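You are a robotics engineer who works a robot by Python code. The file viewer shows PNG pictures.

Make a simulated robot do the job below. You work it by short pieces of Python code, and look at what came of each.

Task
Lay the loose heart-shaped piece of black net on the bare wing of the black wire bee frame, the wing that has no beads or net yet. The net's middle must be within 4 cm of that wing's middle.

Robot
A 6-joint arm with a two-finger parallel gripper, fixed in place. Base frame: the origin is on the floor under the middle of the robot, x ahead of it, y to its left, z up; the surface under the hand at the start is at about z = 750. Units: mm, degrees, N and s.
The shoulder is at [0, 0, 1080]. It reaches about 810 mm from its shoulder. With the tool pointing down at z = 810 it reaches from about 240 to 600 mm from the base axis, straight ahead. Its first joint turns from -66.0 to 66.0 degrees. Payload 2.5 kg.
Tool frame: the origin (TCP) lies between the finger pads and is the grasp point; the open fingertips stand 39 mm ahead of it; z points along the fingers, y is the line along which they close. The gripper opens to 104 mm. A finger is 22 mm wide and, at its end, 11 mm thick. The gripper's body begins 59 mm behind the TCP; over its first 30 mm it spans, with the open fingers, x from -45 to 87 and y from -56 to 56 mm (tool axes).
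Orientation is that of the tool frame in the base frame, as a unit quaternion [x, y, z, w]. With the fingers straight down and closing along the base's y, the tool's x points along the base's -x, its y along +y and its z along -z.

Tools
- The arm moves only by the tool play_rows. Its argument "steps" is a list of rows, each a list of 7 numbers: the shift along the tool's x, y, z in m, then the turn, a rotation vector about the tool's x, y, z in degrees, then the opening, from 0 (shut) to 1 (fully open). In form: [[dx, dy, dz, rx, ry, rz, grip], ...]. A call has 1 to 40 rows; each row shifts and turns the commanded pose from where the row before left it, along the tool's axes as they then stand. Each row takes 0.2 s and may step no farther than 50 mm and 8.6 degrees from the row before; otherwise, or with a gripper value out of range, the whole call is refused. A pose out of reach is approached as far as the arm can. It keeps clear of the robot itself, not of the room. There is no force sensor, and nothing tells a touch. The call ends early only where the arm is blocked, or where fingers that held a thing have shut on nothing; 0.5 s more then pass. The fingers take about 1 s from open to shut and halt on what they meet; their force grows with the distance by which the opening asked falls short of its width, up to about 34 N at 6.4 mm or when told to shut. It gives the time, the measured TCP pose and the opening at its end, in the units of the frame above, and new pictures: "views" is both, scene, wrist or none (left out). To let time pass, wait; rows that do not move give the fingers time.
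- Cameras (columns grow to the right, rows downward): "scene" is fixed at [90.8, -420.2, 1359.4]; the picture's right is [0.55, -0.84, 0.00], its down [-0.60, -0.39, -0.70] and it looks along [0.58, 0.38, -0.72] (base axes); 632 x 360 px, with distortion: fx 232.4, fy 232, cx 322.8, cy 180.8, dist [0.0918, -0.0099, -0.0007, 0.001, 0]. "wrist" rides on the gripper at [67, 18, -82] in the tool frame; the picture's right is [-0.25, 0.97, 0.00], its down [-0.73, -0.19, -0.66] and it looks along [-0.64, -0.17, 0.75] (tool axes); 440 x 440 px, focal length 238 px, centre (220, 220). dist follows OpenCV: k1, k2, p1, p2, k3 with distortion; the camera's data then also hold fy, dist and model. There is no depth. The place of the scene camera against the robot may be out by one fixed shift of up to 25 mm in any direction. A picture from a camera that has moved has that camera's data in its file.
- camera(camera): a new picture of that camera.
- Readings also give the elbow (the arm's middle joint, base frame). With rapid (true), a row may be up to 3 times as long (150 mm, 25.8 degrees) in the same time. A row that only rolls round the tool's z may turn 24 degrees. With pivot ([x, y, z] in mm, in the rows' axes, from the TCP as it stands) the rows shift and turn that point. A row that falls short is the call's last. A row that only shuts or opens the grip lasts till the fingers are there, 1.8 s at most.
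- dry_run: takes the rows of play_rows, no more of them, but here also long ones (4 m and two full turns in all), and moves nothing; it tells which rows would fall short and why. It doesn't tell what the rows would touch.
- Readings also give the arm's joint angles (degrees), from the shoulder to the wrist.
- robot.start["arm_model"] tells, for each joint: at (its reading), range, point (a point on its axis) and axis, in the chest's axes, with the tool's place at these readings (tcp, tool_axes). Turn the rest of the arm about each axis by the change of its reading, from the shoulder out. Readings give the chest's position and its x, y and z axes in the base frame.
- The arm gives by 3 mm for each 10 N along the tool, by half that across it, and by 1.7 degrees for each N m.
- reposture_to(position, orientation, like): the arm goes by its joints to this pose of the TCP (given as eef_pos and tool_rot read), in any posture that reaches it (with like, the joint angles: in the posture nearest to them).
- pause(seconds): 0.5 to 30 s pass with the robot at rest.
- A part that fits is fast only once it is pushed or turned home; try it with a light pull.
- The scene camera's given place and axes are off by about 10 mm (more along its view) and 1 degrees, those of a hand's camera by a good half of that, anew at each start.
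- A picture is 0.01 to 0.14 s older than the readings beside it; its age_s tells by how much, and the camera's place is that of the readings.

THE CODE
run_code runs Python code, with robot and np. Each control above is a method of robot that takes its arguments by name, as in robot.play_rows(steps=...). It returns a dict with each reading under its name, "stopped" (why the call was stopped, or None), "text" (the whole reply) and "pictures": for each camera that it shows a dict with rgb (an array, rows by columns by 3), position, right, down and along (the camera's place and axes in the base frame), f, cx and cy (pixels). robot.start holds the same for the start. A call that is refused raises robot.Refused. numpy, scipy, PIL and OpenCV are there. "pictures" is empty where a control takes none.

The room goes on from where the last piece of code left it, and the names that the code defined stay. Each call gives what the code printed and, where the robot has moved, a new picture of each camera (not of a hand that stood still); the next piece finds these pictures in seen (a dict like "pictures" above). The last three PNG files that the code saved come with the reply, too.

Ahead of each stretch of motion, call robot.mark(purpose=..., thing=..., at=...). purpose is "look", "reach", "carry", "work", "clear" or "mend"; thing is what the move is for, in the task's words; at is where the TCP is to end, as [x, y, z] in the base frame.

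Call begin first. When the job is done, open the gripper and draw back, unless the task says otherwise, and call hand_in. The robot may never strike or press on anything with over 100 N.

Request:
begin()

```text
The code runs in /workdir/runs/start0.
t: 0.0
eef_pos: [379.4, 167.5, 1049.7]
tool_rot: [0.0, 1.0, 0.0, 0.0]
opening: 103.7
joint angles: [-23.8, 25.5, 0.0, 93.7, -19.8, 71.4, 4.1]
elbow: [153.5, 68.8, 1367.6]
chest position: [-0.1, 0.7, 1079.9]
chest axes: [[1.0, 0.0, 0.0], [0.0, 1.0, 0.0], [0.0, 0.0, 1.0]]
at 0 s; pictures: scene, wrist
```

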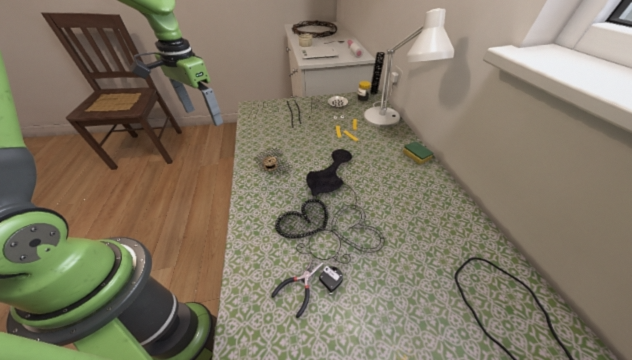

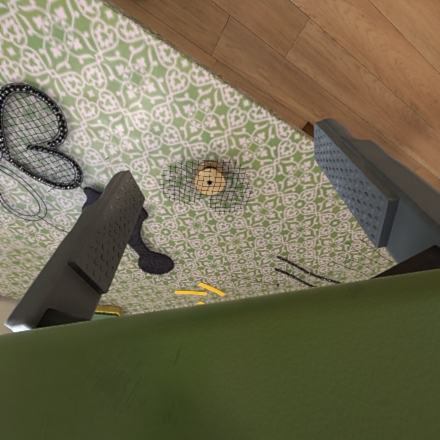

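```python
from PIL import Image
import cv2
S=robot.start
print({k:(v if k not in('pictures',) else None) for k,v in S.items()})
for n,p in S['pictures'].items():
    print(n,{k:v for k,v in p.items() if k!='rgb'})
def crop(p,box,s,name):
    im=Image.fromarray(np.asarray(p['rgb']).astype(np.uint8)).crop(box)
    im.resize((im.width*s,im.height*s),Image.BICUBIC).save(name)
crop(S['pictures']['scene'],(240,130,400,280),7,'a.png')
crop(S['pictures']['wrist'],(140,130,280,240),8,'b.png')
crop(S['pictures']['wrist'],(0,60,200,300),5,'c.png')
```

```text
{'stopped': None, 'text': 't: 0.0\neef_pos: [379.4, 167.5, 1049.7]\ntool_rot: [0.0, 1.0, 0.0, 0.0]\nopening: 103.7\njoint angles: [-23.8, 25.5, 0.0, 93.7, -19.8, 71.4, 4.1]\nelbow: [153.5, 68.8, 1367.6]\nchest position: [-0.1, 0.7, 1079.9]\nchest axes: [[1.0, 0.0, 0.0], [0.0, 1.0, 0.0], [0.0, 0.0, 1.0]]', 't': 0.0, 'eef_pos': [379.4, 167.5, 1049.7], 'tool_rot': [0.0, 1.0, 0.0, 0.0], 'opening': 103.7, 'joint angles': [-23.8, 25.5, 0.0, 93.7, -19.8, 71.4, 4.1], 'elbow': [153.5, 68.8, 1367.6], 'chest position': [-0.1, 0.7, 1079.9], 'chest axes': [[1.0, 0.0, 0.0], [0.0, 1.0, 0.0], [0.0, 0.0, 1.0]], 'pictures': None, 'arm_model': {'at': [-23.78, 25.54, 0.0, 93.7, -19.82, 71.43, 4.07], 'range': [[-64.0, 64.0], [-84.0, 118.0], [0.0, 0.0], [2.0, 147.0], [-164.0, 164.0], [-164.0, 164.0], [-172.0, 172.0]], 'point': [[0.0, 0.0, -115.0], [0.0, 0.0, 0.0], [39.1, 17.2, 89.3], [152.8, 67.3, 286.0], [234.0, 103.1, 267.6], [380.6, 167.7, 177.9], [380.6, 167.7, 113.9]], 'axis': [[0.0, 0.0, -1.0], [-0.4032, 0.9151, 0.0], [0.0, 0.0, 0.0], [-0.4032, 0.9151, 0.0], [0.7985, 0.3518, -0.4885], [-0.0604, 0.8636, -0.5005], [0.0007, -0.0003, -1.0]], 'slides': [False, False, False, False, False, False, False], 'tcp': [380.7, 167.6, -30.6], 'tool_axes': [[-1.0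, 0.0008, -0.0007], [0.0008, 1.0, -0.0003], [0.0007, -0.0003, -1.0]]}}
scene {'position': array([  90.8, -420.2, 1359.4]), 'right': array([ 0.5498, -0.8353,  0.    ]), 'down': array([-0.5978, -0.3935, -0.6984]), 'along': array([ 0.5834,  0.384 , -0.7157]), 'f': 232.4, 'cx': 322.8, 'cy': 180.8, 'fy': 232.0, 'dist': array([ 0.0918, -0.0099, -0.0007,  0.001 ,  0.    ]), 'model': 'radial', 'age_s': 0.025}
wrist {'position': array([ 314.2,  184.8, 1130.4]), 'right': array([ 2.542e-01,  9.672e-01, -5.000e-04]), 'down': array([ 0.7293, -0.1913,  0.6569]), 'along': array([ 0.6353, -0.1674, -0.754 ]), 'f': 237.5, 'cx': 220.0, 'cy': 220.0, 'age_s': 0.041}
at 0 s; pictures: a.png, b.png, c.png
```

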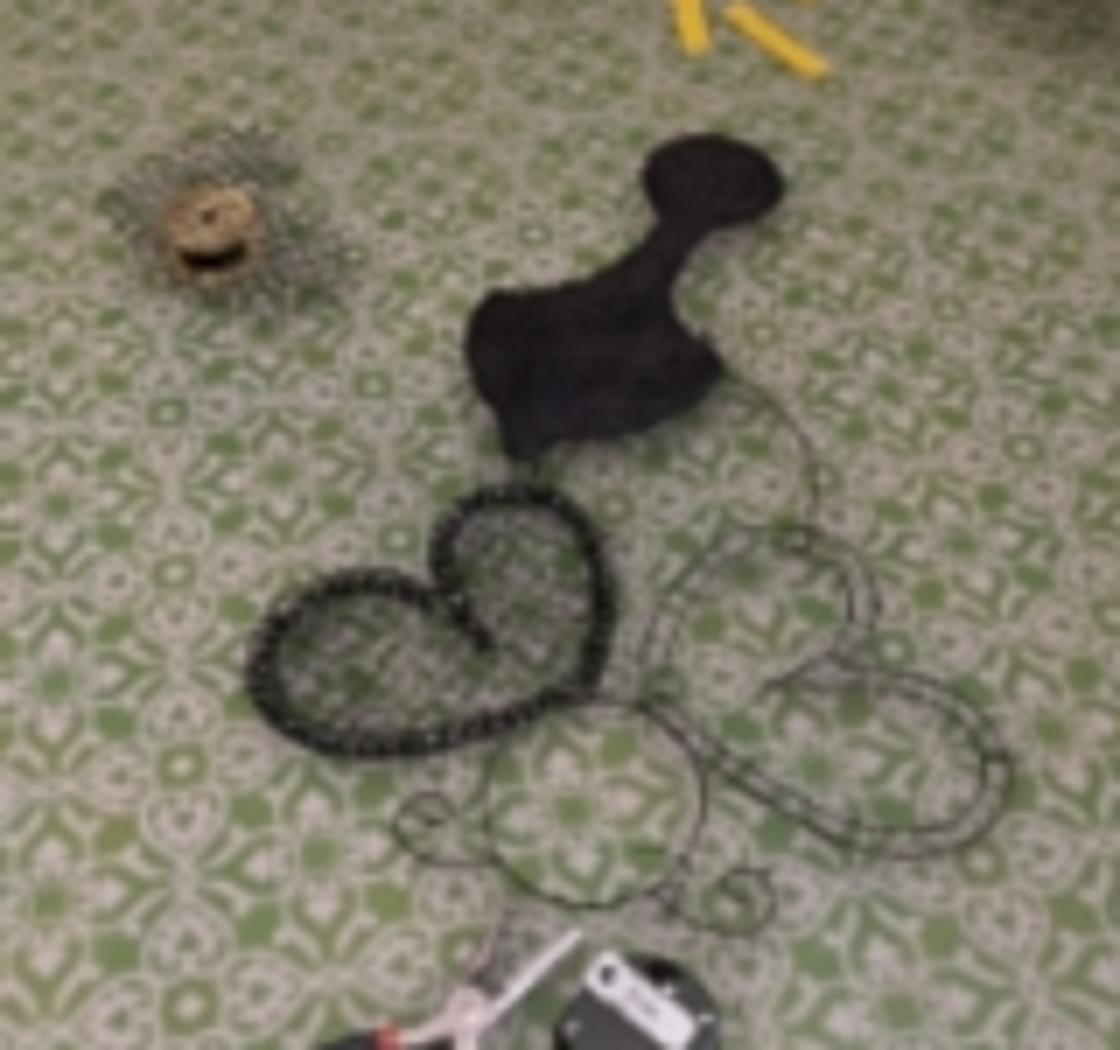

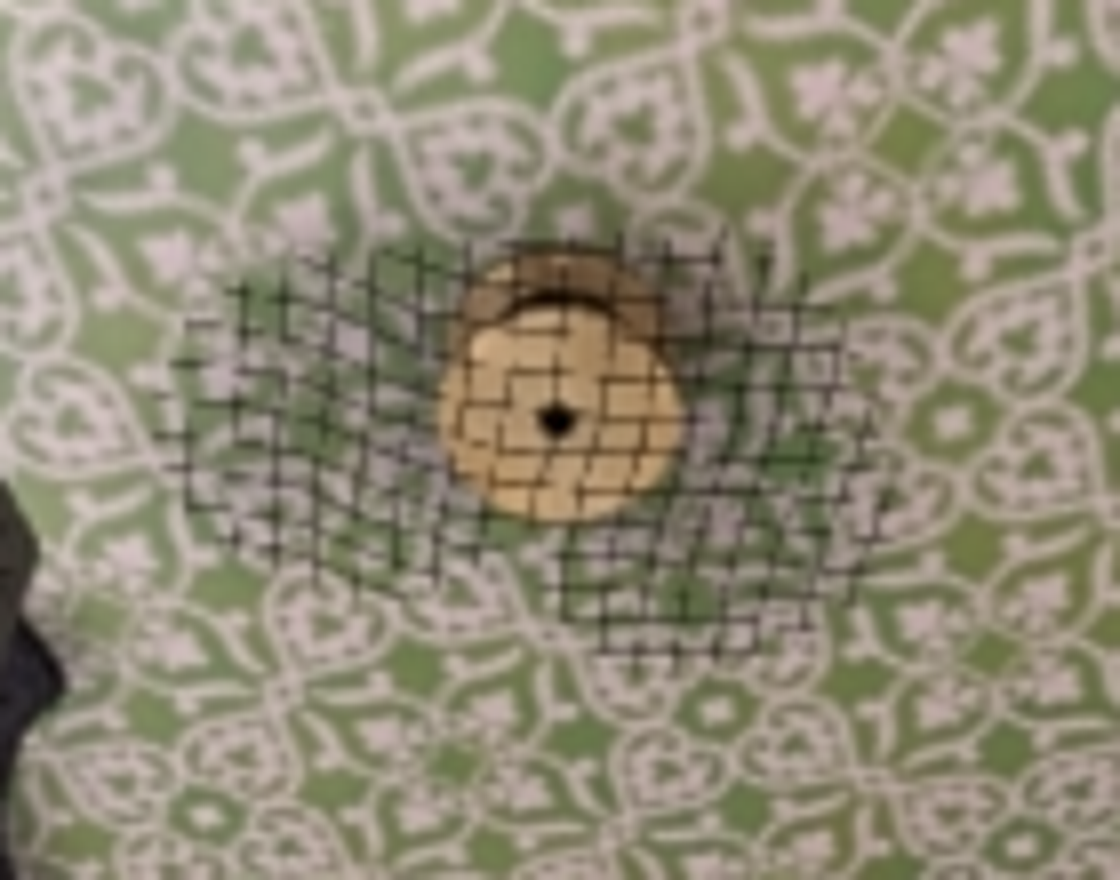

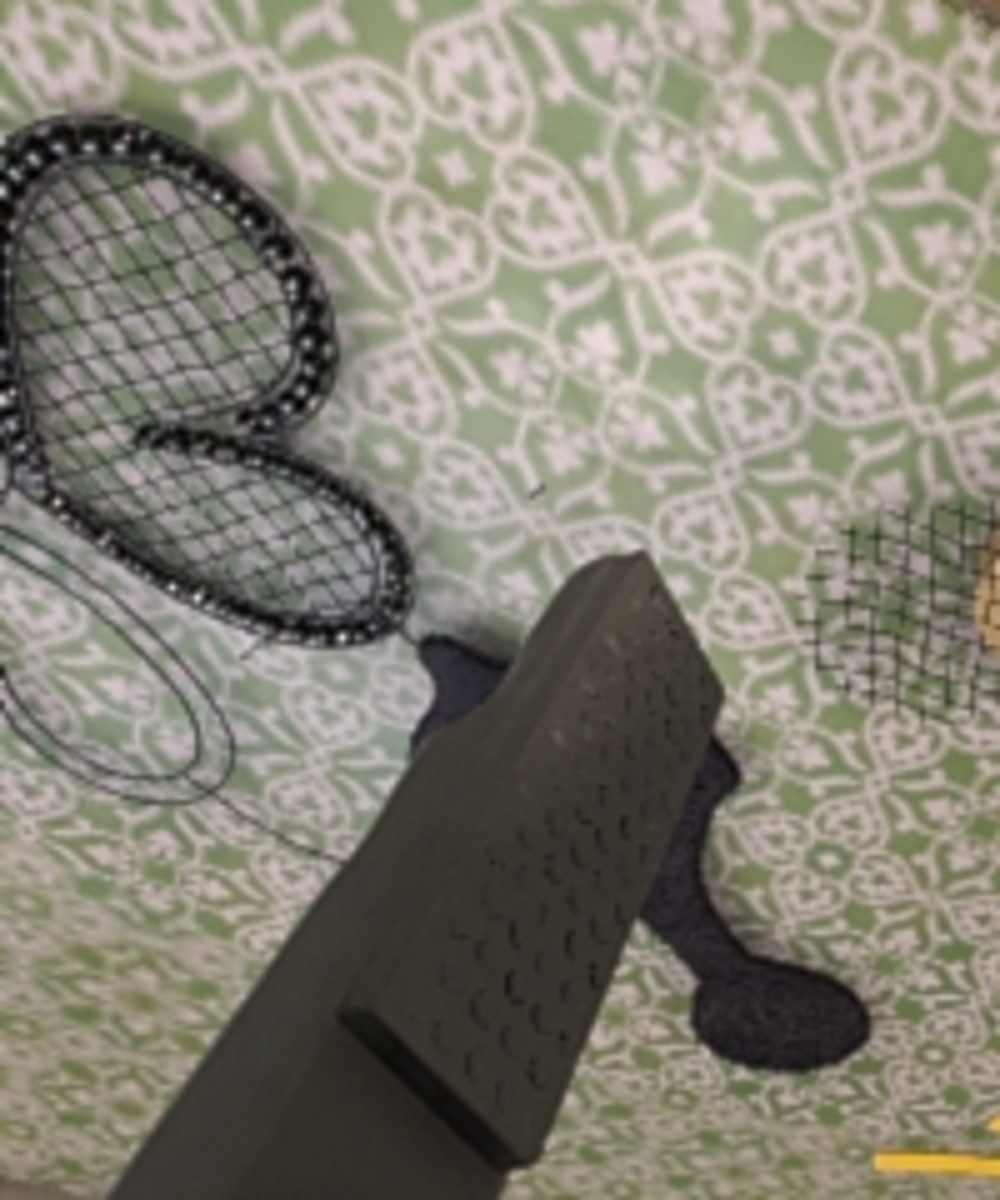

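```python
from scipy.spatial.transform import Rotation as Rot
def ray(p,u,v):
    if 'dist' in p:
        K=np.array([[p['f'],0,p['cx']],[0,p['fy'],p['cy']],[0,0,1]])
        x,y=cv2.undistortPoints(np.array([[[u,v]]],float),K,np.array(p['dist']))[0,0]
    else:
        x,y=(u-p['cx'])/p['f'],(v-p['cy'])/p['f']
    d=x*p['right']+y*p['down']+p['along']
    return np.array(p['position']),d/np.linalg.norm(d)
def onz(p,u,v,z):
    o,d=ray(p,u,v); return o+d*(z-o[2])/d[2]
def proj(p,P):
    P=np.asarray(P,float)-p['position']
    x=P@p['right']/(P@p['along']);y=P@p['down']/(P@p['along'])
    if 'dist' in p:
        k1,k2,p1,p2,k3=p['dist'];r=x*x+y*y;f=1+k1*r+k2*r*r+k3*r**3
        x,y=x*f+2*p1*x*y+p2*(r+2*x*x),y*f+p1*(r+2*y*y)+2*p2*x*y
    return np.stack([p['cx']+p['f']*x,p['cy']+p.get('fy',p['f'])*y],-1)
def tri(rs):
    A=np.zeros((3,3));b=np.zeros(3)
    for o,d in rs:
        M=np.eye(3)-np.outer(d,d);A+=M;b+=M@o
    X=np.linalg.solve(A,b)
    return X,[np.linalg.norm(np.cross(X-o,d)) for o,d in rs]
def ortho(p,x0,x1,y0,y1,z,s,name=None,grid=50):
    # up = +x, left = +y
    xs=np.arange(x1,x0,-1/s);ys=np.arange(y1,y0,-1/s)
    X,Y=np.meshgrid(xs,ys,indexing='ij')
    uv=proj(p,np.stack([X,Y,np.full_like(X,z)],-1)).astype(np.float32)
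    im=cv2.remap(np.asarray(p['rgb']).astype(np.uint8),uv[...,0]-.5,uv[...,1]-.5,cv2.INTER_CUBIC)
    if grid:
        for x in range(int(np.ceil(x0/grid))*grid,int(x1),grid):
            r=int((x1-x)*s);cv2.line(im,(0,r),(im.shape[1],r),(255,0,0),1);cv2.putText(im,str(x),(0,r-2),0,.5,(0,0,255),2)
        for y in range(int(np.ceil(y0/grid))*grid,int(y1),grid):
            c=int((y1-y)*s);cv2.line(im,(c,0),(c,im.shape[0]),(255,0,0),1);cv2.putText(im,str(y),(c+2,14),0,.5,(0,0,255),2)
    if name: Image.fromarray(im).save(name)
    return im
sc=S['pictures']['scene'];w0=S['pictures']['wrist']
print('spool top',tri([ray(sc,240+209/7,130+216/7),ray(w0,140+556/8,130+421/8)]))
print('notch',tri([ray(sc,240+485/7,130+645/7),ray(w0,140/5,60+437/5)]))
print('fabric tip',tri([ray(sc,240+522/7,130+458/7),ray(w0,422/5,60+640/5)]))
print('fabric head',tri([ray(sc,240+713/7,130+181/7),ray(w0,782/5,60+1013/5)]))
ortho(sc,250,700,-350,300,750,1.7,'a.png')
ortho(w0,250,700,-350,300,750,1.7,'b.png')
ortho(w0,400,650,-20,230,780,4,'c.png')
```

```text
spool top (array([528.99143965, 110.08083216, 783.46840408]), [np.float64(7.555026538048976), np.float64(7.555026538048832)])
notch (array([ 400.23089621, -162.26383464,  762.45730607]), [np.float64(6.391982150543832), np.float64(6.391982150543912)])
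fabric tip (array([ 491.34421646, -118.35043365,  767.73843833]), [np.float64(7.734080980538597), np.float64(7.734080980538478)])
fabric head (array([730.79909959, -87.40792703, 758.98676502]), [np.float64(6.048321961985802), np.float64(6.048321961985839)])
at 0 s; pictures: a.png, b.png, c.png
```

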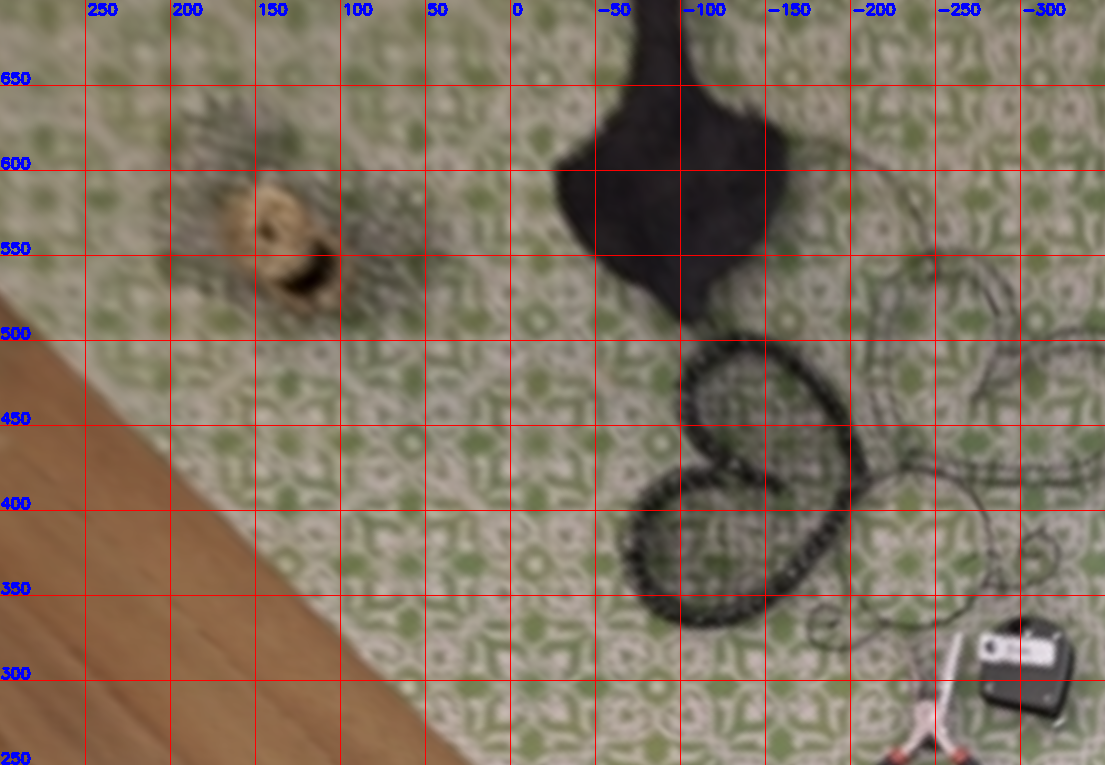

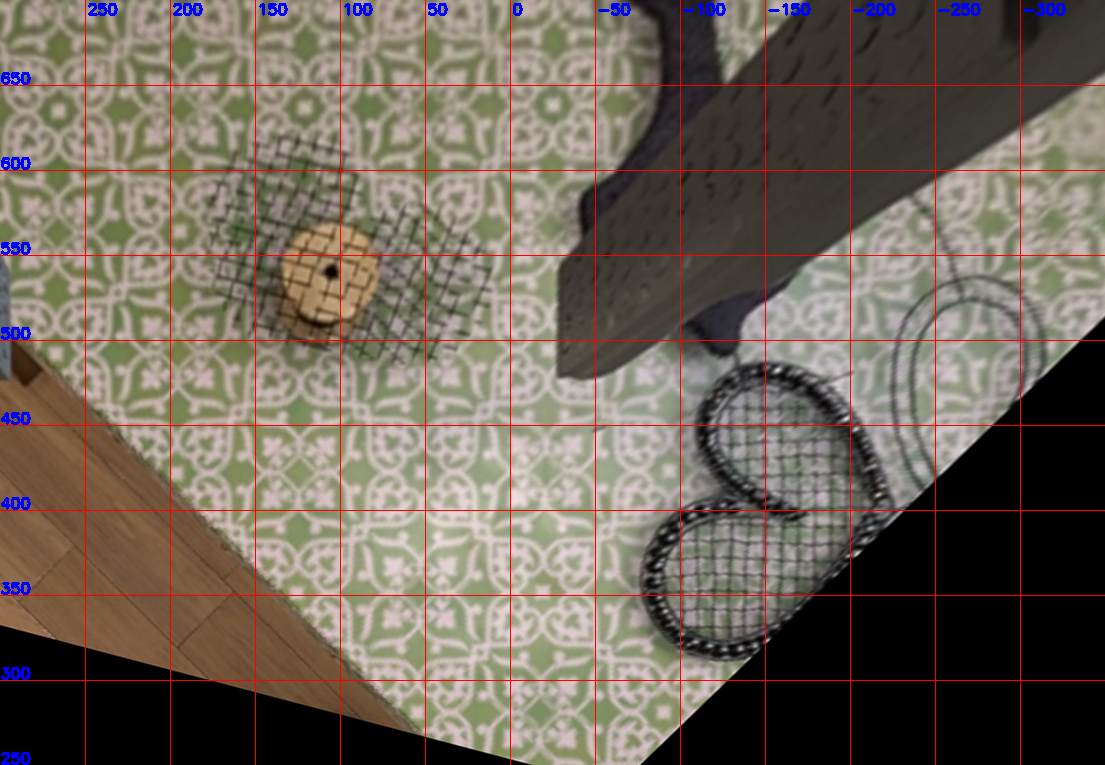

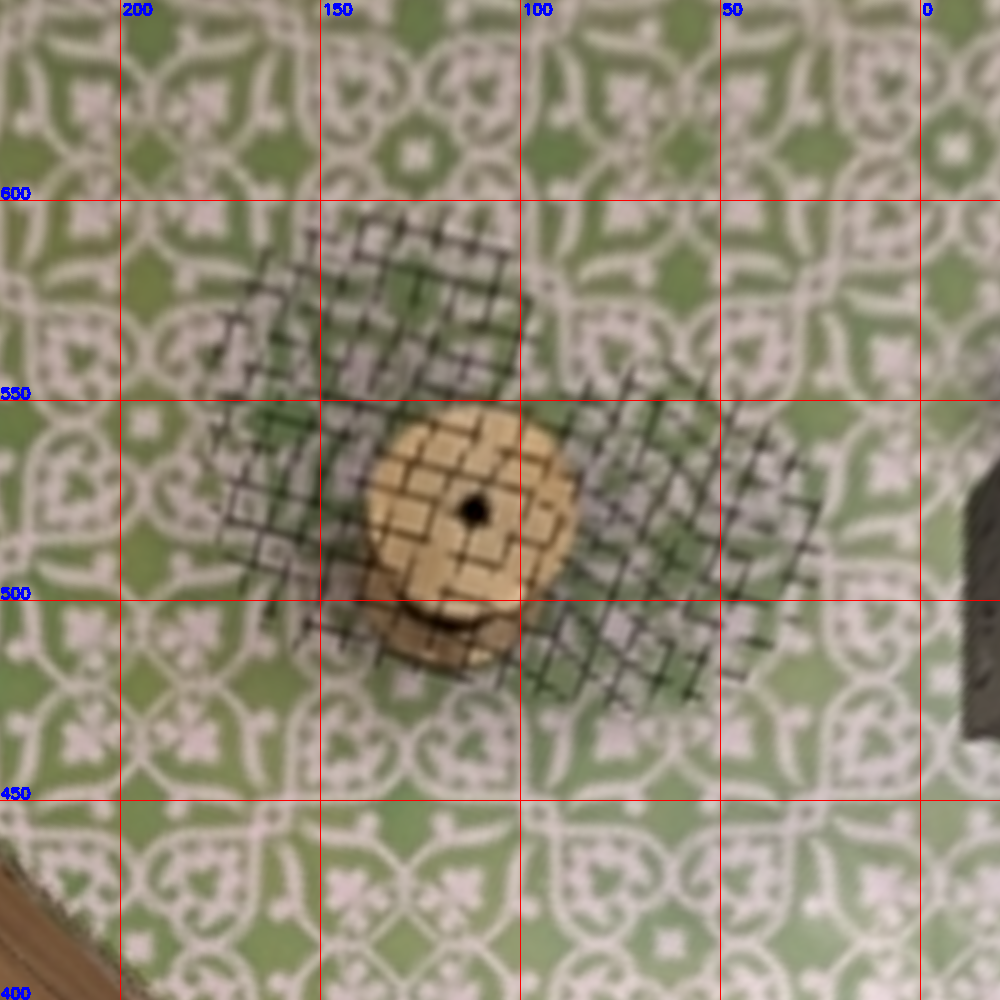

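```python
crop(sc,(120,20,250,140),8,'a.png')
ortho(sc,300,620,-430,-50,750,3,'b.png')
crop(w0,(0,60,440,360),3,'c.png')
```

```text
at 0 s; pictures: a.png, b.png, c.png
```

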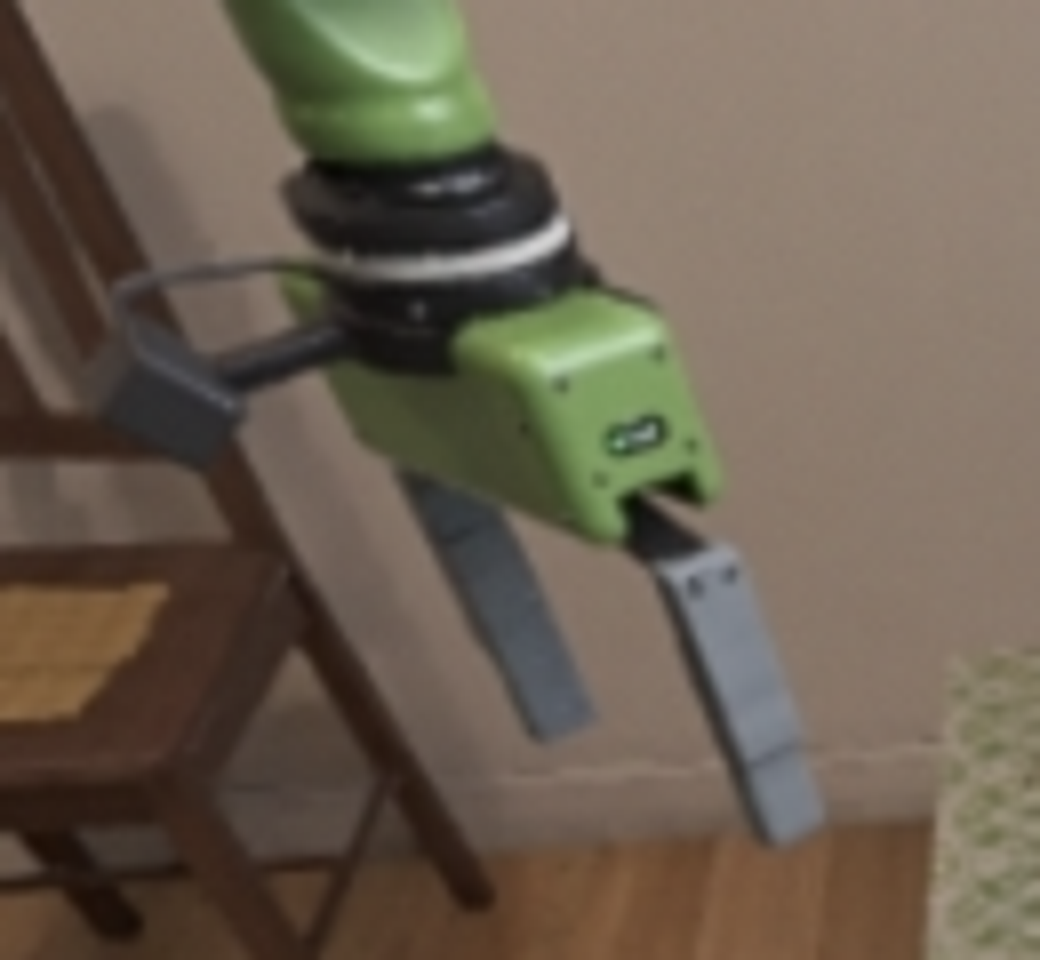

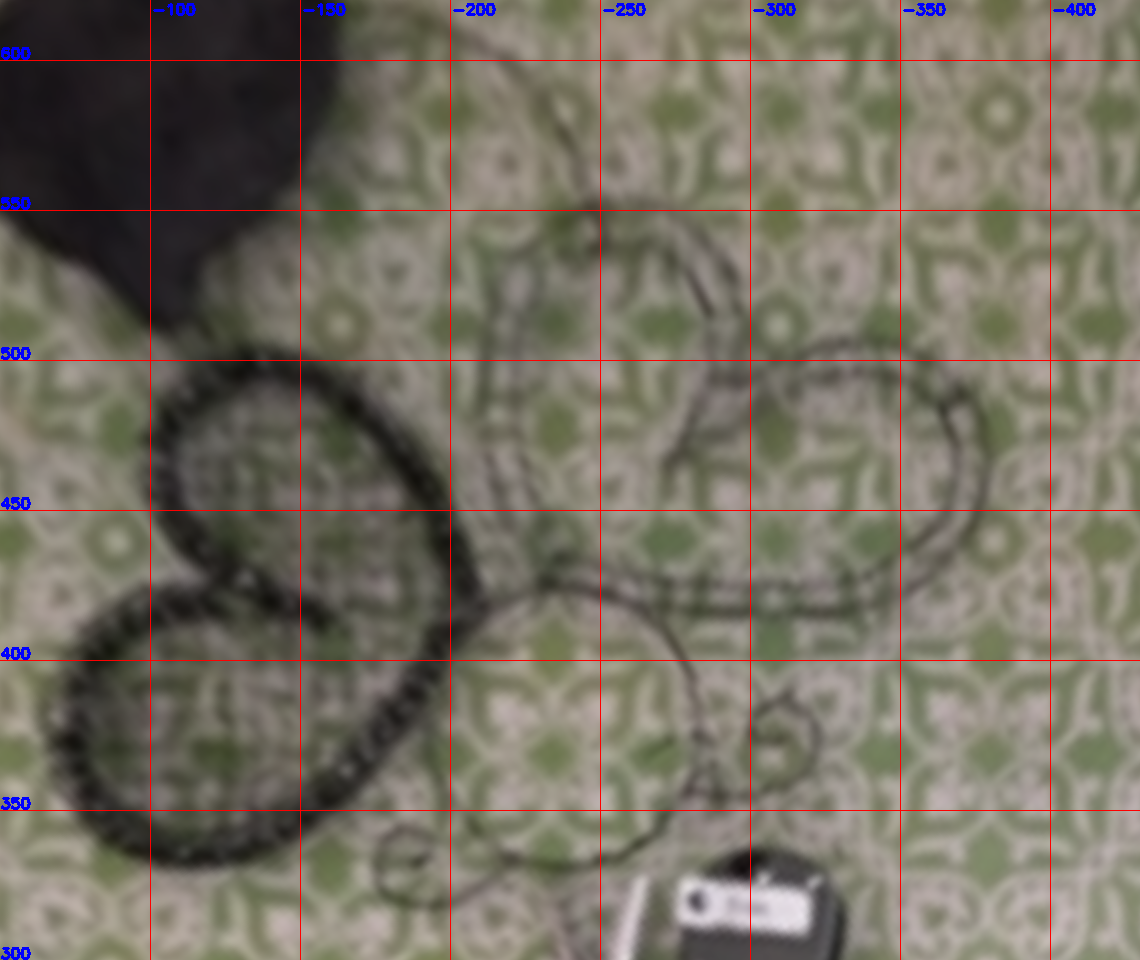

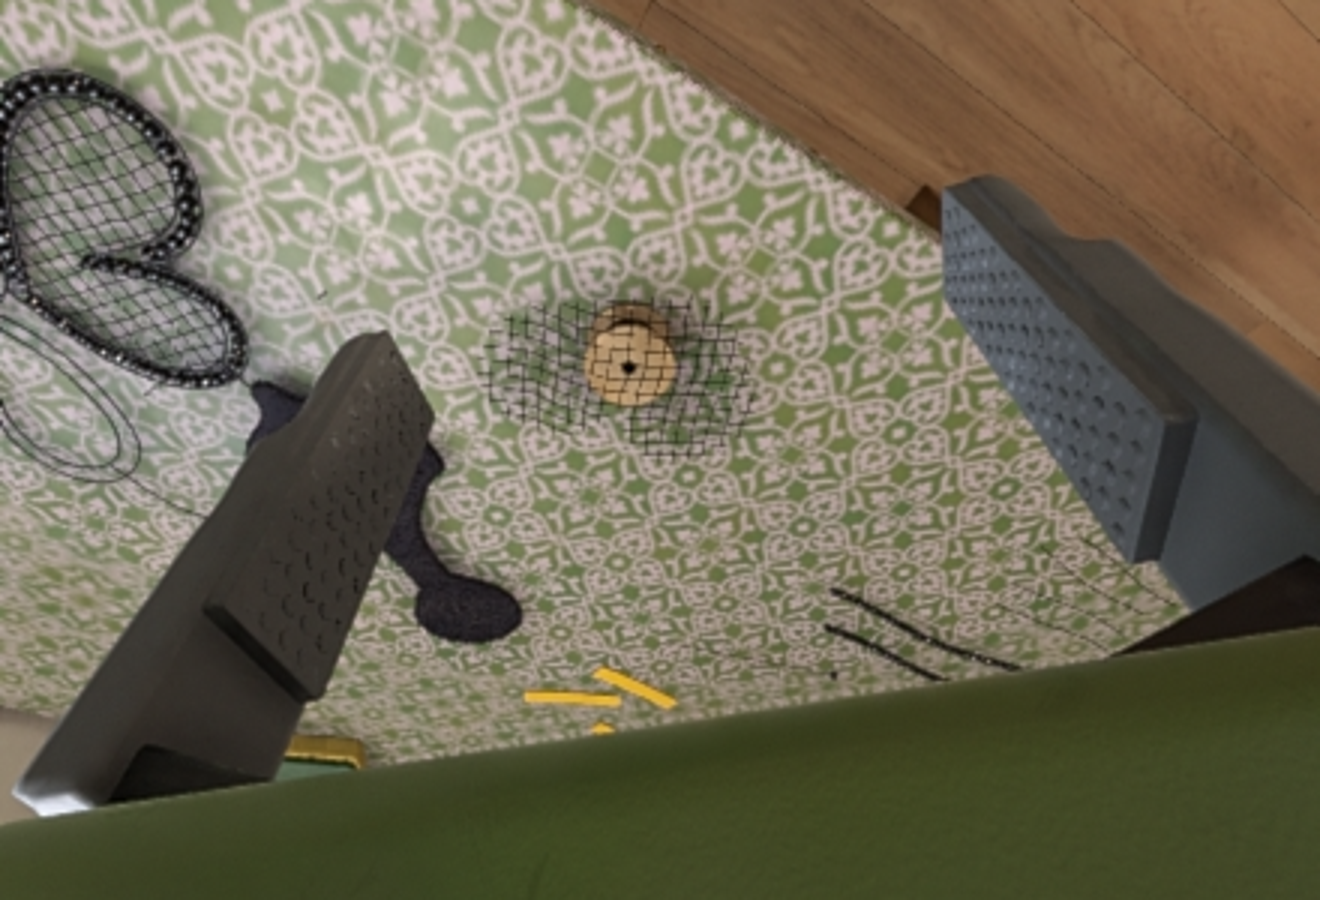

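```python
from scipy.spatial.transform import Slerp
from scipy.optimize import least_squares
def Rt(yaw,t):
    a,t=np.radians([yaw,t])
    z=np.array([np.cos(t)*np.cos(a),np.cos(t)*np.sin(a),-np.sin(t)])
    y=np.array([-np.sin(t)*np.cos(a),-np.sin(t)*np.sin(a),-np.cos(t)])
    return Rot.from_matrix(np.stack([np.cross(y,z),y,z],1))
def tcp_of(tip,R): return np.array(tip,float)-R.apply([0,0,39])
AM=S['arm_model']
def fk(q):
    Rr=np.eye(3);T=np.zeros(3);pts=[]
    for i in range(7):
        p=np.array(AM['point'][i]);pts.append(Rr@p+T+[0,0,1080])
        if i==2: continue
        r=Rot.from_rotvec(np.array(AM['axis'][i])*np.radians(q[i]-AM['at'][i])).as_matrix()
        T=T+Rr@(p-r@p);Rr=Rr@r
    return Rr@AM['tcp']+T+[0,0,1080],Rot.from_matrix(Rr@np.array(AM['tool_axes']).T),pts
def ik(P,R,q0):
    def f(q):
        p,r,_=fk(q);return np.r_[p-P,200*(r*R.inv()).as_rotvec(),q[2]]
    return least_squares(f,q0).x
cmdP=np.array(S['eef_pos']);cmdR=Rot.from_quat(S['tool_rot']);cmdG=1.0
def mkrows(poses,P0,R0):
    rows=[]
    for P,R,g in poses:
        rows.append([*(R0.inv().apply(P-P0)/1000),*np.degrees((R0.inv()*R).as_rotvec()),float(g)]);P0,R0=P,R
    return [[float(x) for x in r] for r in rows]
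keys=[((465,205,830),-54,40),((505,150,780),-54,20),((505,150,880),-54,25),((470,-50,880),-50,30),((425,-255,840),-47,35),((425,-255,768),-47,35)]
q=np.array(S['joint angles']);P0,R0=cmdP,cmdR
for tip,a,t in keys:
    R=Rt(a,t);P=tcp_of(tip,R);sl=Slerp([0,1],Rot.concatenate([R0,R]))
    for s in np.linspace(0,1,9)[1:]:
        q=ik(P0+(P-P0)*s,sl(s),q)
        if s in(.5,1):print(s,q.round(0),np.round(fk(q)[2][5]))
    P0,R0=P,R
print(robot.dry_run(steps=mkrows([(tcp_of(k[0],Rt(*k[1:])),Rt(*k[1:]),.3) for k in keys],cmdP,cmdR))['text'])
```

```text
0.5 [-37.  43.   0.  89. -48.  67.  20.] [ 374.  278. 1141.]
1.0 [-45.  67.  -0.  75. -78.  76.  26.] [354. 358. 989.]
0.5 [-44.  76.  -0.  70. -90.  83.  30.] [359. 351. 928.]
1.0 [ -43.   86.    0.   62. -101.   92.   29.] [368. 338. 865.]
0.5 [-42.  76.  -0.  70. -98.  89.  29.] [371. 335. 925.]
1.0 [-42.  67.   0.  76. -96.  87.  26.] [373. 332. 985.]
0.5 [ -32.   57.   -0.  101. -105.   74.   45.] [352. 223. 994.]
1.0 [ -19.   51.   -0.  118. -123.   67.   60.] [ 332.  114. 1004.]
0.5 [  -1.   52.    0.  127. -148.   67.   71.] [309.   4. 993.]
1.0 [  20.   54.    0.  127. -171.   65.   73.] [ 287. -107.  982.]
0.5 [  20.   61.   -0.  124. -174.   70.   73.] [ 287. -107.  946.]
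1.0 [  20.   67.    0.  120. -176.   73.   74.] [ 287. -107.  910.]
would fall short: row 5, 6 (row 5: joint 4 at its end (1 is at the shoulder); short by 31.0 mm and 1.0 degrees; another posture of the arm reaches the last pose)
at 0 s; pictures: scene, wrist
```

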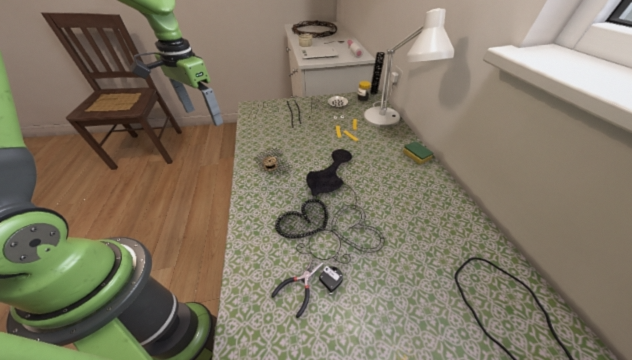

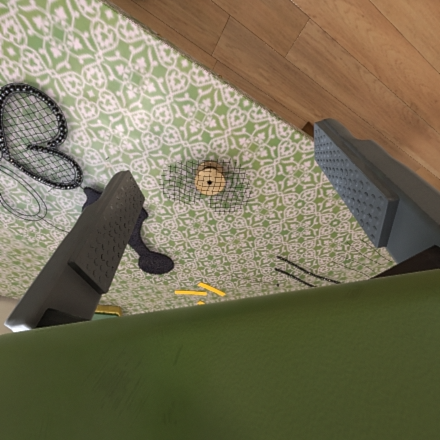

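```python
for ay,tt in[(-62,35),(-66,35),(-70,35),(-66,45)]:
    keys=[((480,205,830),ay,40),((505,150,780),ay,20),((505,150,880),ay,25),((470,-50,880),ay+2,30),((420,-275,850),ay+5,tt),((425,-255,768),ay+5,tt),((405,-215,790),ay+5,tt)]
    q=np.array(S['joint angles']);P0,R0=cmdP,cmdR
    print(ay,tt)
    for tip,a,t in keys:
        R=Rt(a,t);P=tcp_of(tip,R);sl=Slerp([0,1],Rot.concatenate([R0,R]))
        for s in np.linspace(0,1,9)[1:]:
            q=ik(P0+(P-P0)*s,sl(s),q)
        print(q.round(0),np.round(fk(q)[2][5]))
        P0,R0=P,R
    print(robot.dry_run(steps=mkrows([(tcp_of(k[0],Rt(*k[1:])),Rt(*k[1:]),.3) for k in keys],cmdP,cmdR))['text'])
```

```text
-62 35
[-44.  73.  -0.  60. -76.  87.  17.] [391. 372. 989.]
[-42.  91.  -0.  46. -98. 102.  17.] [396. 355. 865.]
[-41.  72.  -0.  64. -93.  97.  17.] [400. 348. 985.]
[ -21.   54.   -0.  109. -108.   69.   51.] [ 363.  136. 1004.]
[  19.   53.   -0.  123. -156.   60.   70.] [ 310. -105.  992.]
[  15.   67.   -0.  116. -158.   68.   74.] [315. -85. 910.]
[   9.   63.   -0.  124. -155.   71.   77.] [295. -45. 932.]
every row is in reach
-66 35
[-43.  75.   0.  54. -76.  93.  14.] [403. 378. 989.]
[-41.  95.  -0.  35. -99. 109.   9.] [410. 362. 865.]
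[-41.  74.  -0.  57. -93. 103.  12.] [414. 355. 985.]
[ -21.   55.   -0.  106. -103.   71.   48.] [ 376.  143. 1004.]
[  17.   53.    0.  121. -148.   59.   69.] [322. -98. 992.]
[  13.   68.    0.  114. -151.   66.   73.] [327. -78. 910.]
[   7.   63.    0.  122. -148.   68.   76.] [307. -38. 932.]
every row is in reach
-70 35
[-43.  78.  -0.  47. -76.  99.  10.] [415. 383. 989.]
[ -41.  106.   -0.   10. -105.  122.   -9.] [425. 368. 865.]
[-40.  77.   0.  50. -93. 109.   6.] [428. 361. 985.]
[-21.  56.   0. 102. -99.  73.  44.] [ 390.  149. 1004.]
[  15.   53.   -0.  118. -141.   58.   66.] [334. -91. 992.]
[  12.   68.   -0.  111. -144.   64.   72.] [339. -71. 910.]
[   6.   63.    0.  119. -140.   66.   75.] [319. -31. 932.]
would fall short: row 3, 4, 5, 6, 7 (row 3: joint 3 at its end (1 is at the shoulder); short by 92.0 mm and 4.0 degrees; another posture of the arm reaches the last pose)
-66 45
[-43.  75.   0.  54. -76.  93.  14.] [403. 378. 989.]
[-41.  95.  -0.  35. -99. 109.   9.] [410. 362. 865.]
[-41.  74.  -0.  57. -93. 103.  12.] [414. 355. 985.]
[ -21.   55.   -0.  106. -103.   71.   48.] [ 376.  143. 1004.]
[  20.   48.   -0.  118. -137.   41.   63.] [ 335. -122. 1025.]
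[  17.   62.   -0.  113. -145.   48.   72.] [ 340. -102.  943.]
[  11.   57.   -0.  121. -143.   52.   75.] [320. -62. 965.]
every row is in reach
at 0 s; pictures: scene, wrist
```

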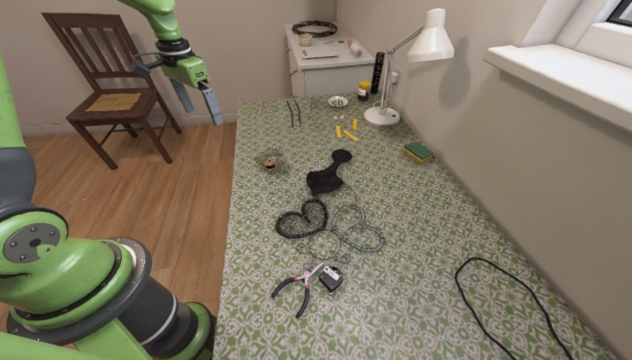

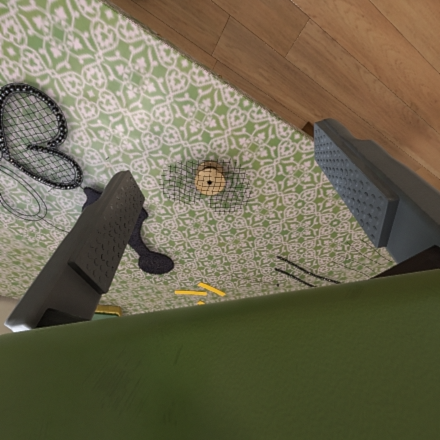

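```python
from scipy.interpolate import PchipInterpolator
def plan(keys,v=30,w=6):
    # keys: (tip, R, grip); smooth path of the fingertip centre, eased at both ends
    T=[cmdP+cmdR.apply([0,0,39])]+[np.array(k[0],float) for k in keys]
    Rs=[cmdR]+[k[1] for k in keys];G=[cmdG]+[k[2] for k in keys]
    d=[max(np.linalg.norm(T[i+1]-T[i])/v,np.degrees((Rs[i].inv()*Rs[i+1]).magnitude())/w,.5) for i in range(len(keys))]
    u=np.r_[0,np.cumsum(d)];n=int(np.ceil(u[-1]))+2
    sp=np.minimum(np.minimum(np.arange(n)+1,n-np.arange(n)),3.);us=np.clip(np.cumsum(sp)/sp.sum()*u[-1],0,u[-1])
    pi=PchipInterpolator(u,T);sl=Slerp(u,Rot.concatenate(Rs))
    return [(tcp_of(pi(s),sl(s)),sl(s),np.interp(s,u,G)) for s in us]
def go(keys,purpose,thing,v=30,w=6):
    global cmdP,cmdR,cmdG
    ps=plan(keys,v,w);rows=mkrows(ps,cmdP,cmdR)
    t=robot.dry_run(steps=rows)['text']
    if 'every row' not in t: print(t);return None
    robot.mark(purpose=purpose,thing=thing,at=[round(float(x),1) for x in ps[-1][0]])
    r=robot.play_rows(steps=rows,views='both')
    cmdP,cmdR,cmdG=ps[-1]
    Rm=Rot.from_quat(r['tool_rot'])
    print(r['text']);print('cmd',cmdP.round(1),'tip',(r['eef_pos']+Rm.apply([0,0,39])).round(1),'rot err',np.degrees((Rm*cmdR.inv()).as_rotvec()).round(2))
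    return r
NET='heart-shaped piece of black net'
r1=go([((475,205,840),Rt(-62,42),.3)],'reach',NET)
w1=r1['pictures']['wrist']
crop(w1,(100,10,300,220),5,'a.png')
ortho(w1,400,650,-20,230,780,4,'b.png')
```

```text
t: 3.0
eef_pos: [463.2, 230.8, 867.2]
tool_rot: [-0.221, 0.888, -0.392, 0.099]
opening: 30.7
joint angles: [-43.2, 69.6, 0.0, 63.2, -73.5, 85.1, 17.1]
elbow: [231.0, 220.0, 1170.8]
joints allow a turn about the tool's z of: [150.0, -190.0]
chest position: [-0.1, 0.7, 1079.9]
chest axes: [[1.0, 0.0, 0.0], [0.0, 1.0, 0.0], [0.0, 0.0, 1.0]]
cmd [461.4 230.6 866.1] tip [476.8 205.4 840.9] rot err [0.36 0.02 0.02]
at 3 s; pictures: scene, wrist, a.png, b.png
```

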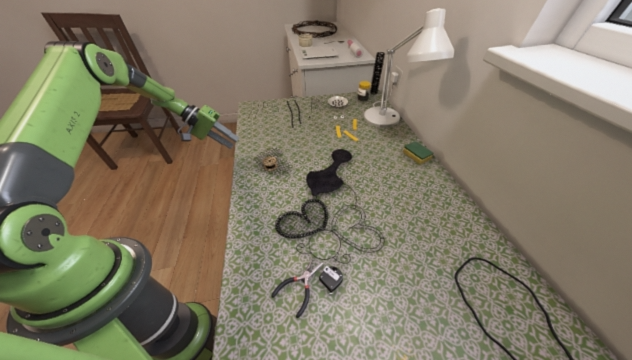

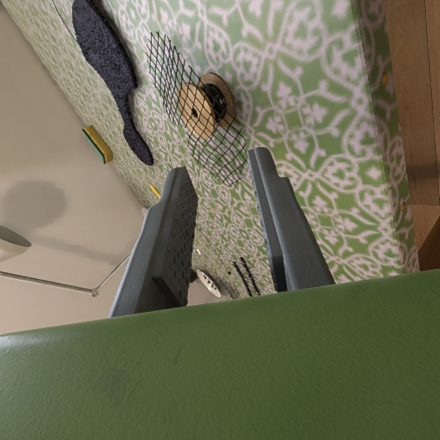

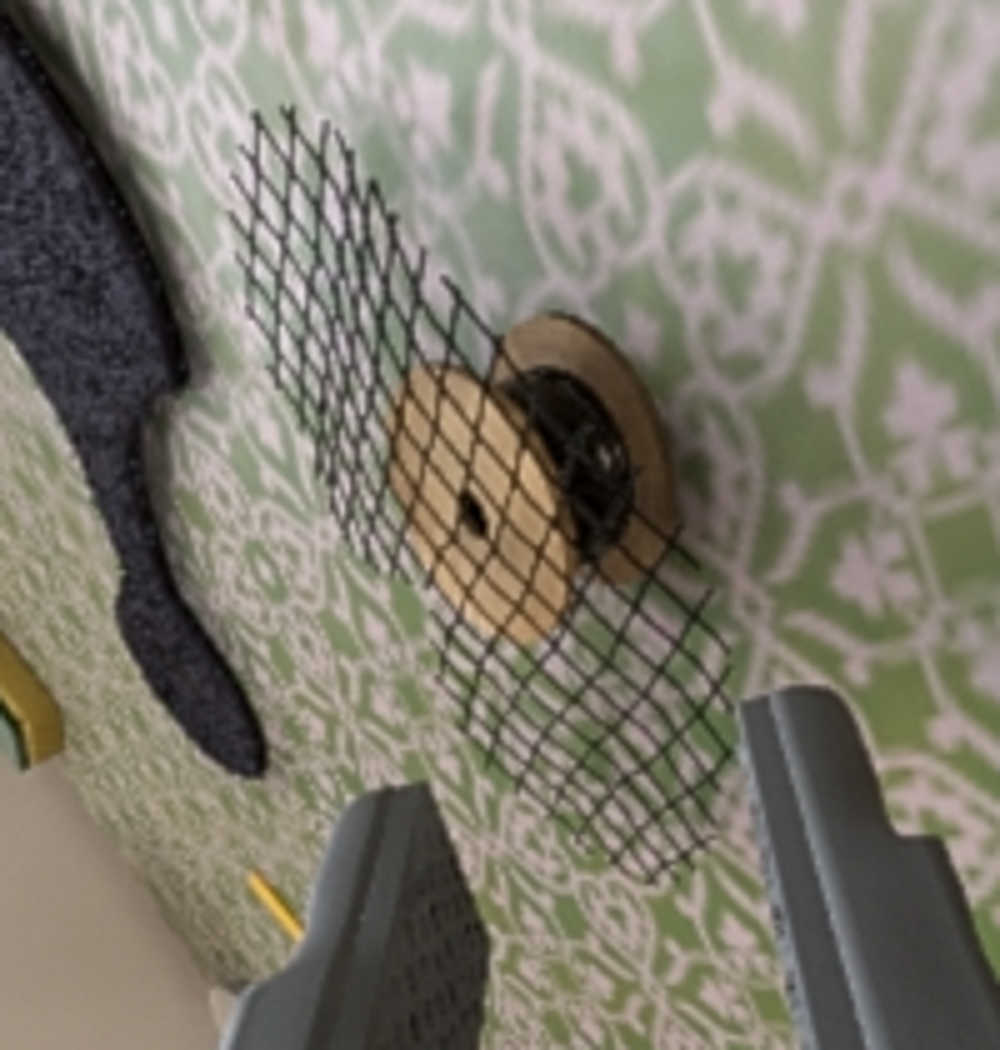

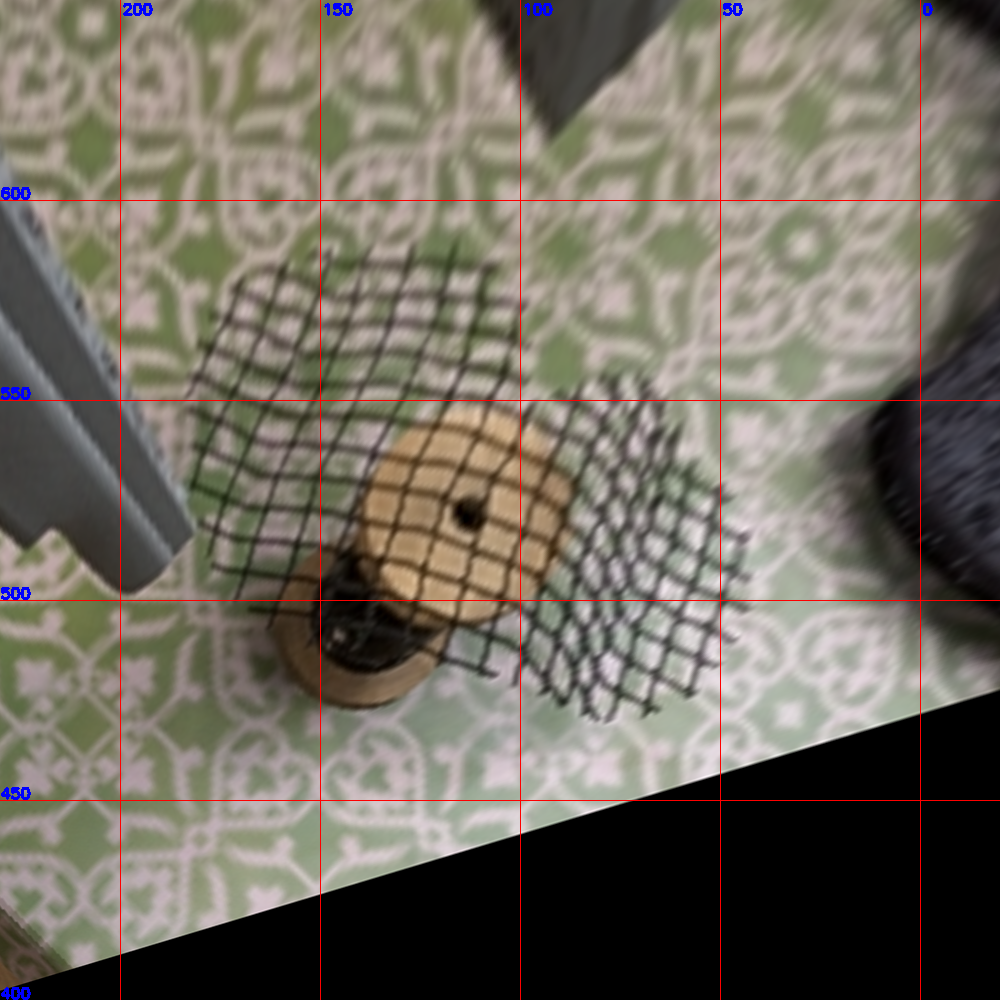

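```python
print('spool',tri([ray(w0,140+556/8,130+421/8),ray(w1,100+473/5,10+514/5)]))
A=ortho(w0,330,700,-20,260,750,2,'a.png',0);B=ortho(w1,330,700,-20,260,750,2,'b.png',0)
def matches(pa,pb,x0,x1,y0,y1,z=750,s=2,h=36,m=30,thr=.8):
    f=lambda p:(lambda I:I[...,2].astype(np.float32))(ortho(p,x0,x1,y0,y1,z,s,None,0))
    A,B=f(pa),f(pb);out=[]
    for r in range(h+m,A.shape[0]-h-m,30):
        for c in range(h+m,A.shape[1]-h-m,30):
            t=A[r-h:r+h,c-h:c+h]
            if (t==0).mean()>.02 or t.std()<8 or (B[r-h:r+h,c-h:c+h]==0).mean()>.02: continue
            M=cv2.matchTemplate(B[r-h-m:r+h+m,c-h-m:c+h+m],t,cv2.TM_CCOEFF_NORMED)
            _,mx,_,(j,i)=cv2.minMaxLoc(M)
            if mx>thr and 0<i<2*m and 0<j<2*m:
                di=.5*(M[i-1,j]-M[i+1,j])/(M[i-1,j]-2*mx+M[i+1,j]);dj=.5*(M[i,j-1]-M[i,j+1])/(M[i,j-1]-2*mx+M[i,j+1])
                Pa=np.array([x1-r/s,y1-c/s,z]);Pb=Pa-[(i+di-m)/s,(j+dj-m)/s,0]
                out.append((proj(pa,Pa),proj(pb,Pb),Pa,Pb,mx))
    return out
m01=matches(w0,w1,300,750,-80,330)
X=np.array([np.r_[tri([ray(w0,*a),ray(w1,*b)])[0],tri([ray(w0,*a),ray(w1,*b)])[1][0]] for a,b,*_ in m01])
print(len(X));print(X[::max(1,len(X)//20)].round(1))
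Image.fromarray(np.hstack([ortho(w0,470,570,100,190,780,8,None,10),ortho(w1,470,570,100,190,780,8,None,10)])).save('a.png')
Image.fromarray(np.hstack([ortho(w0,470,570,100,190,780,8,None,0),ortho(w1,470,570,100,190,780,8,None,0)])).save('b.png')
# finger corners
for r,p in((S,w0),(r1,w1)):
    R=Rot.from_quat(r['tool_rot']);o=r['opening']/2
    print(R.inv().apply(p['position']-r['eef_pos']).round(1),[proj(p,r['eef_pos']+R.apply([x,y,39])).round(1) for y in(-o,o) for x in(11,-11)])
crop(w1,(100,130,350,330),5,'c.png')
```

```text
spool (array([523.2736384 , 110.85918238, 778.38628301]), [np.float64(0.03238811964988103), np.float64(0.032388119649936244)])
173
[[ 7.186e+02  2.229e+02  7.491e+02  9.000e-01]
 [ 7.175e+02  1.025e+02  7.502e+02  7.000e-01]
 [ 7.031e+02  1.475e+02  7.495e+02  7.000e-01]
 [ 6.885e+02  1.926e+02  7.490e+02  7.000e-01]
 [ 6.878e+02 -2.600e+00  7.501e+02  8.000e-01]
 [ 6.732e+02  1.323e+02  7.494e+02  6.000e-01]
 [ 6.585e+02  1.924e+02  7.488e+02  5.000e-01]
 [ 6.579e+02  7.220e+01  7.497e+02  6.000e-01]
 [ 6.431e+02  1.922e+02  7.491e+02  3.000e-01]
 [ 6.428e+02  2.710e+01  7.498e+02  6.000e-01]
 [ 6.277e+02  4.210e+01  7.498e+02  4.000e-01]
 [ 6.128e+02  2.700e+01  7.496e+02  4.000e-01]
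 [ 5.850e+02  2.986e+02  7.460e+02  4.000e-01]
 [ 5.682e+02 -1.820e+01  7.494e+02  7.000e-01]
 [ 5.393e+02  2.526e+02  7.461e+02  1.000e-01]
 [ 5.231e+02  1.918e+02  7.475e+02  3.000e-01]
 [ 5.078e+02  1.768e+02  7.479e+02  3.000e-01]
 [ 4.927e+02  1.918e+02  7.479e+02  4.000e-01]
 [ 4.783e+02  2.523e+02  7.461e+02  6.000e-01]
 [ 4.773e+02  1.317e+02  7.486e+02  3.000e-01]
 [ 4.623e+02  2.069e+02  7.480e+02  5.000e-01]
 [ 4.470e+02  2.219e+02  7.483e+02  6.000e-01]]
[ 65.2  17.3 -80.7] [array([127.5, 174.9]), array([145. , 204.5]), array([314.4, 128.7]), array([314.5, 167. ])]
[ 67.3  18.  -81.9] [array([188.2, 162.8]), array([200.2, 194.3]), array([242.3, 149.7]), array([249.4, 183.6])]
at 3 s; pictures: a.png, b.png, c.png
```

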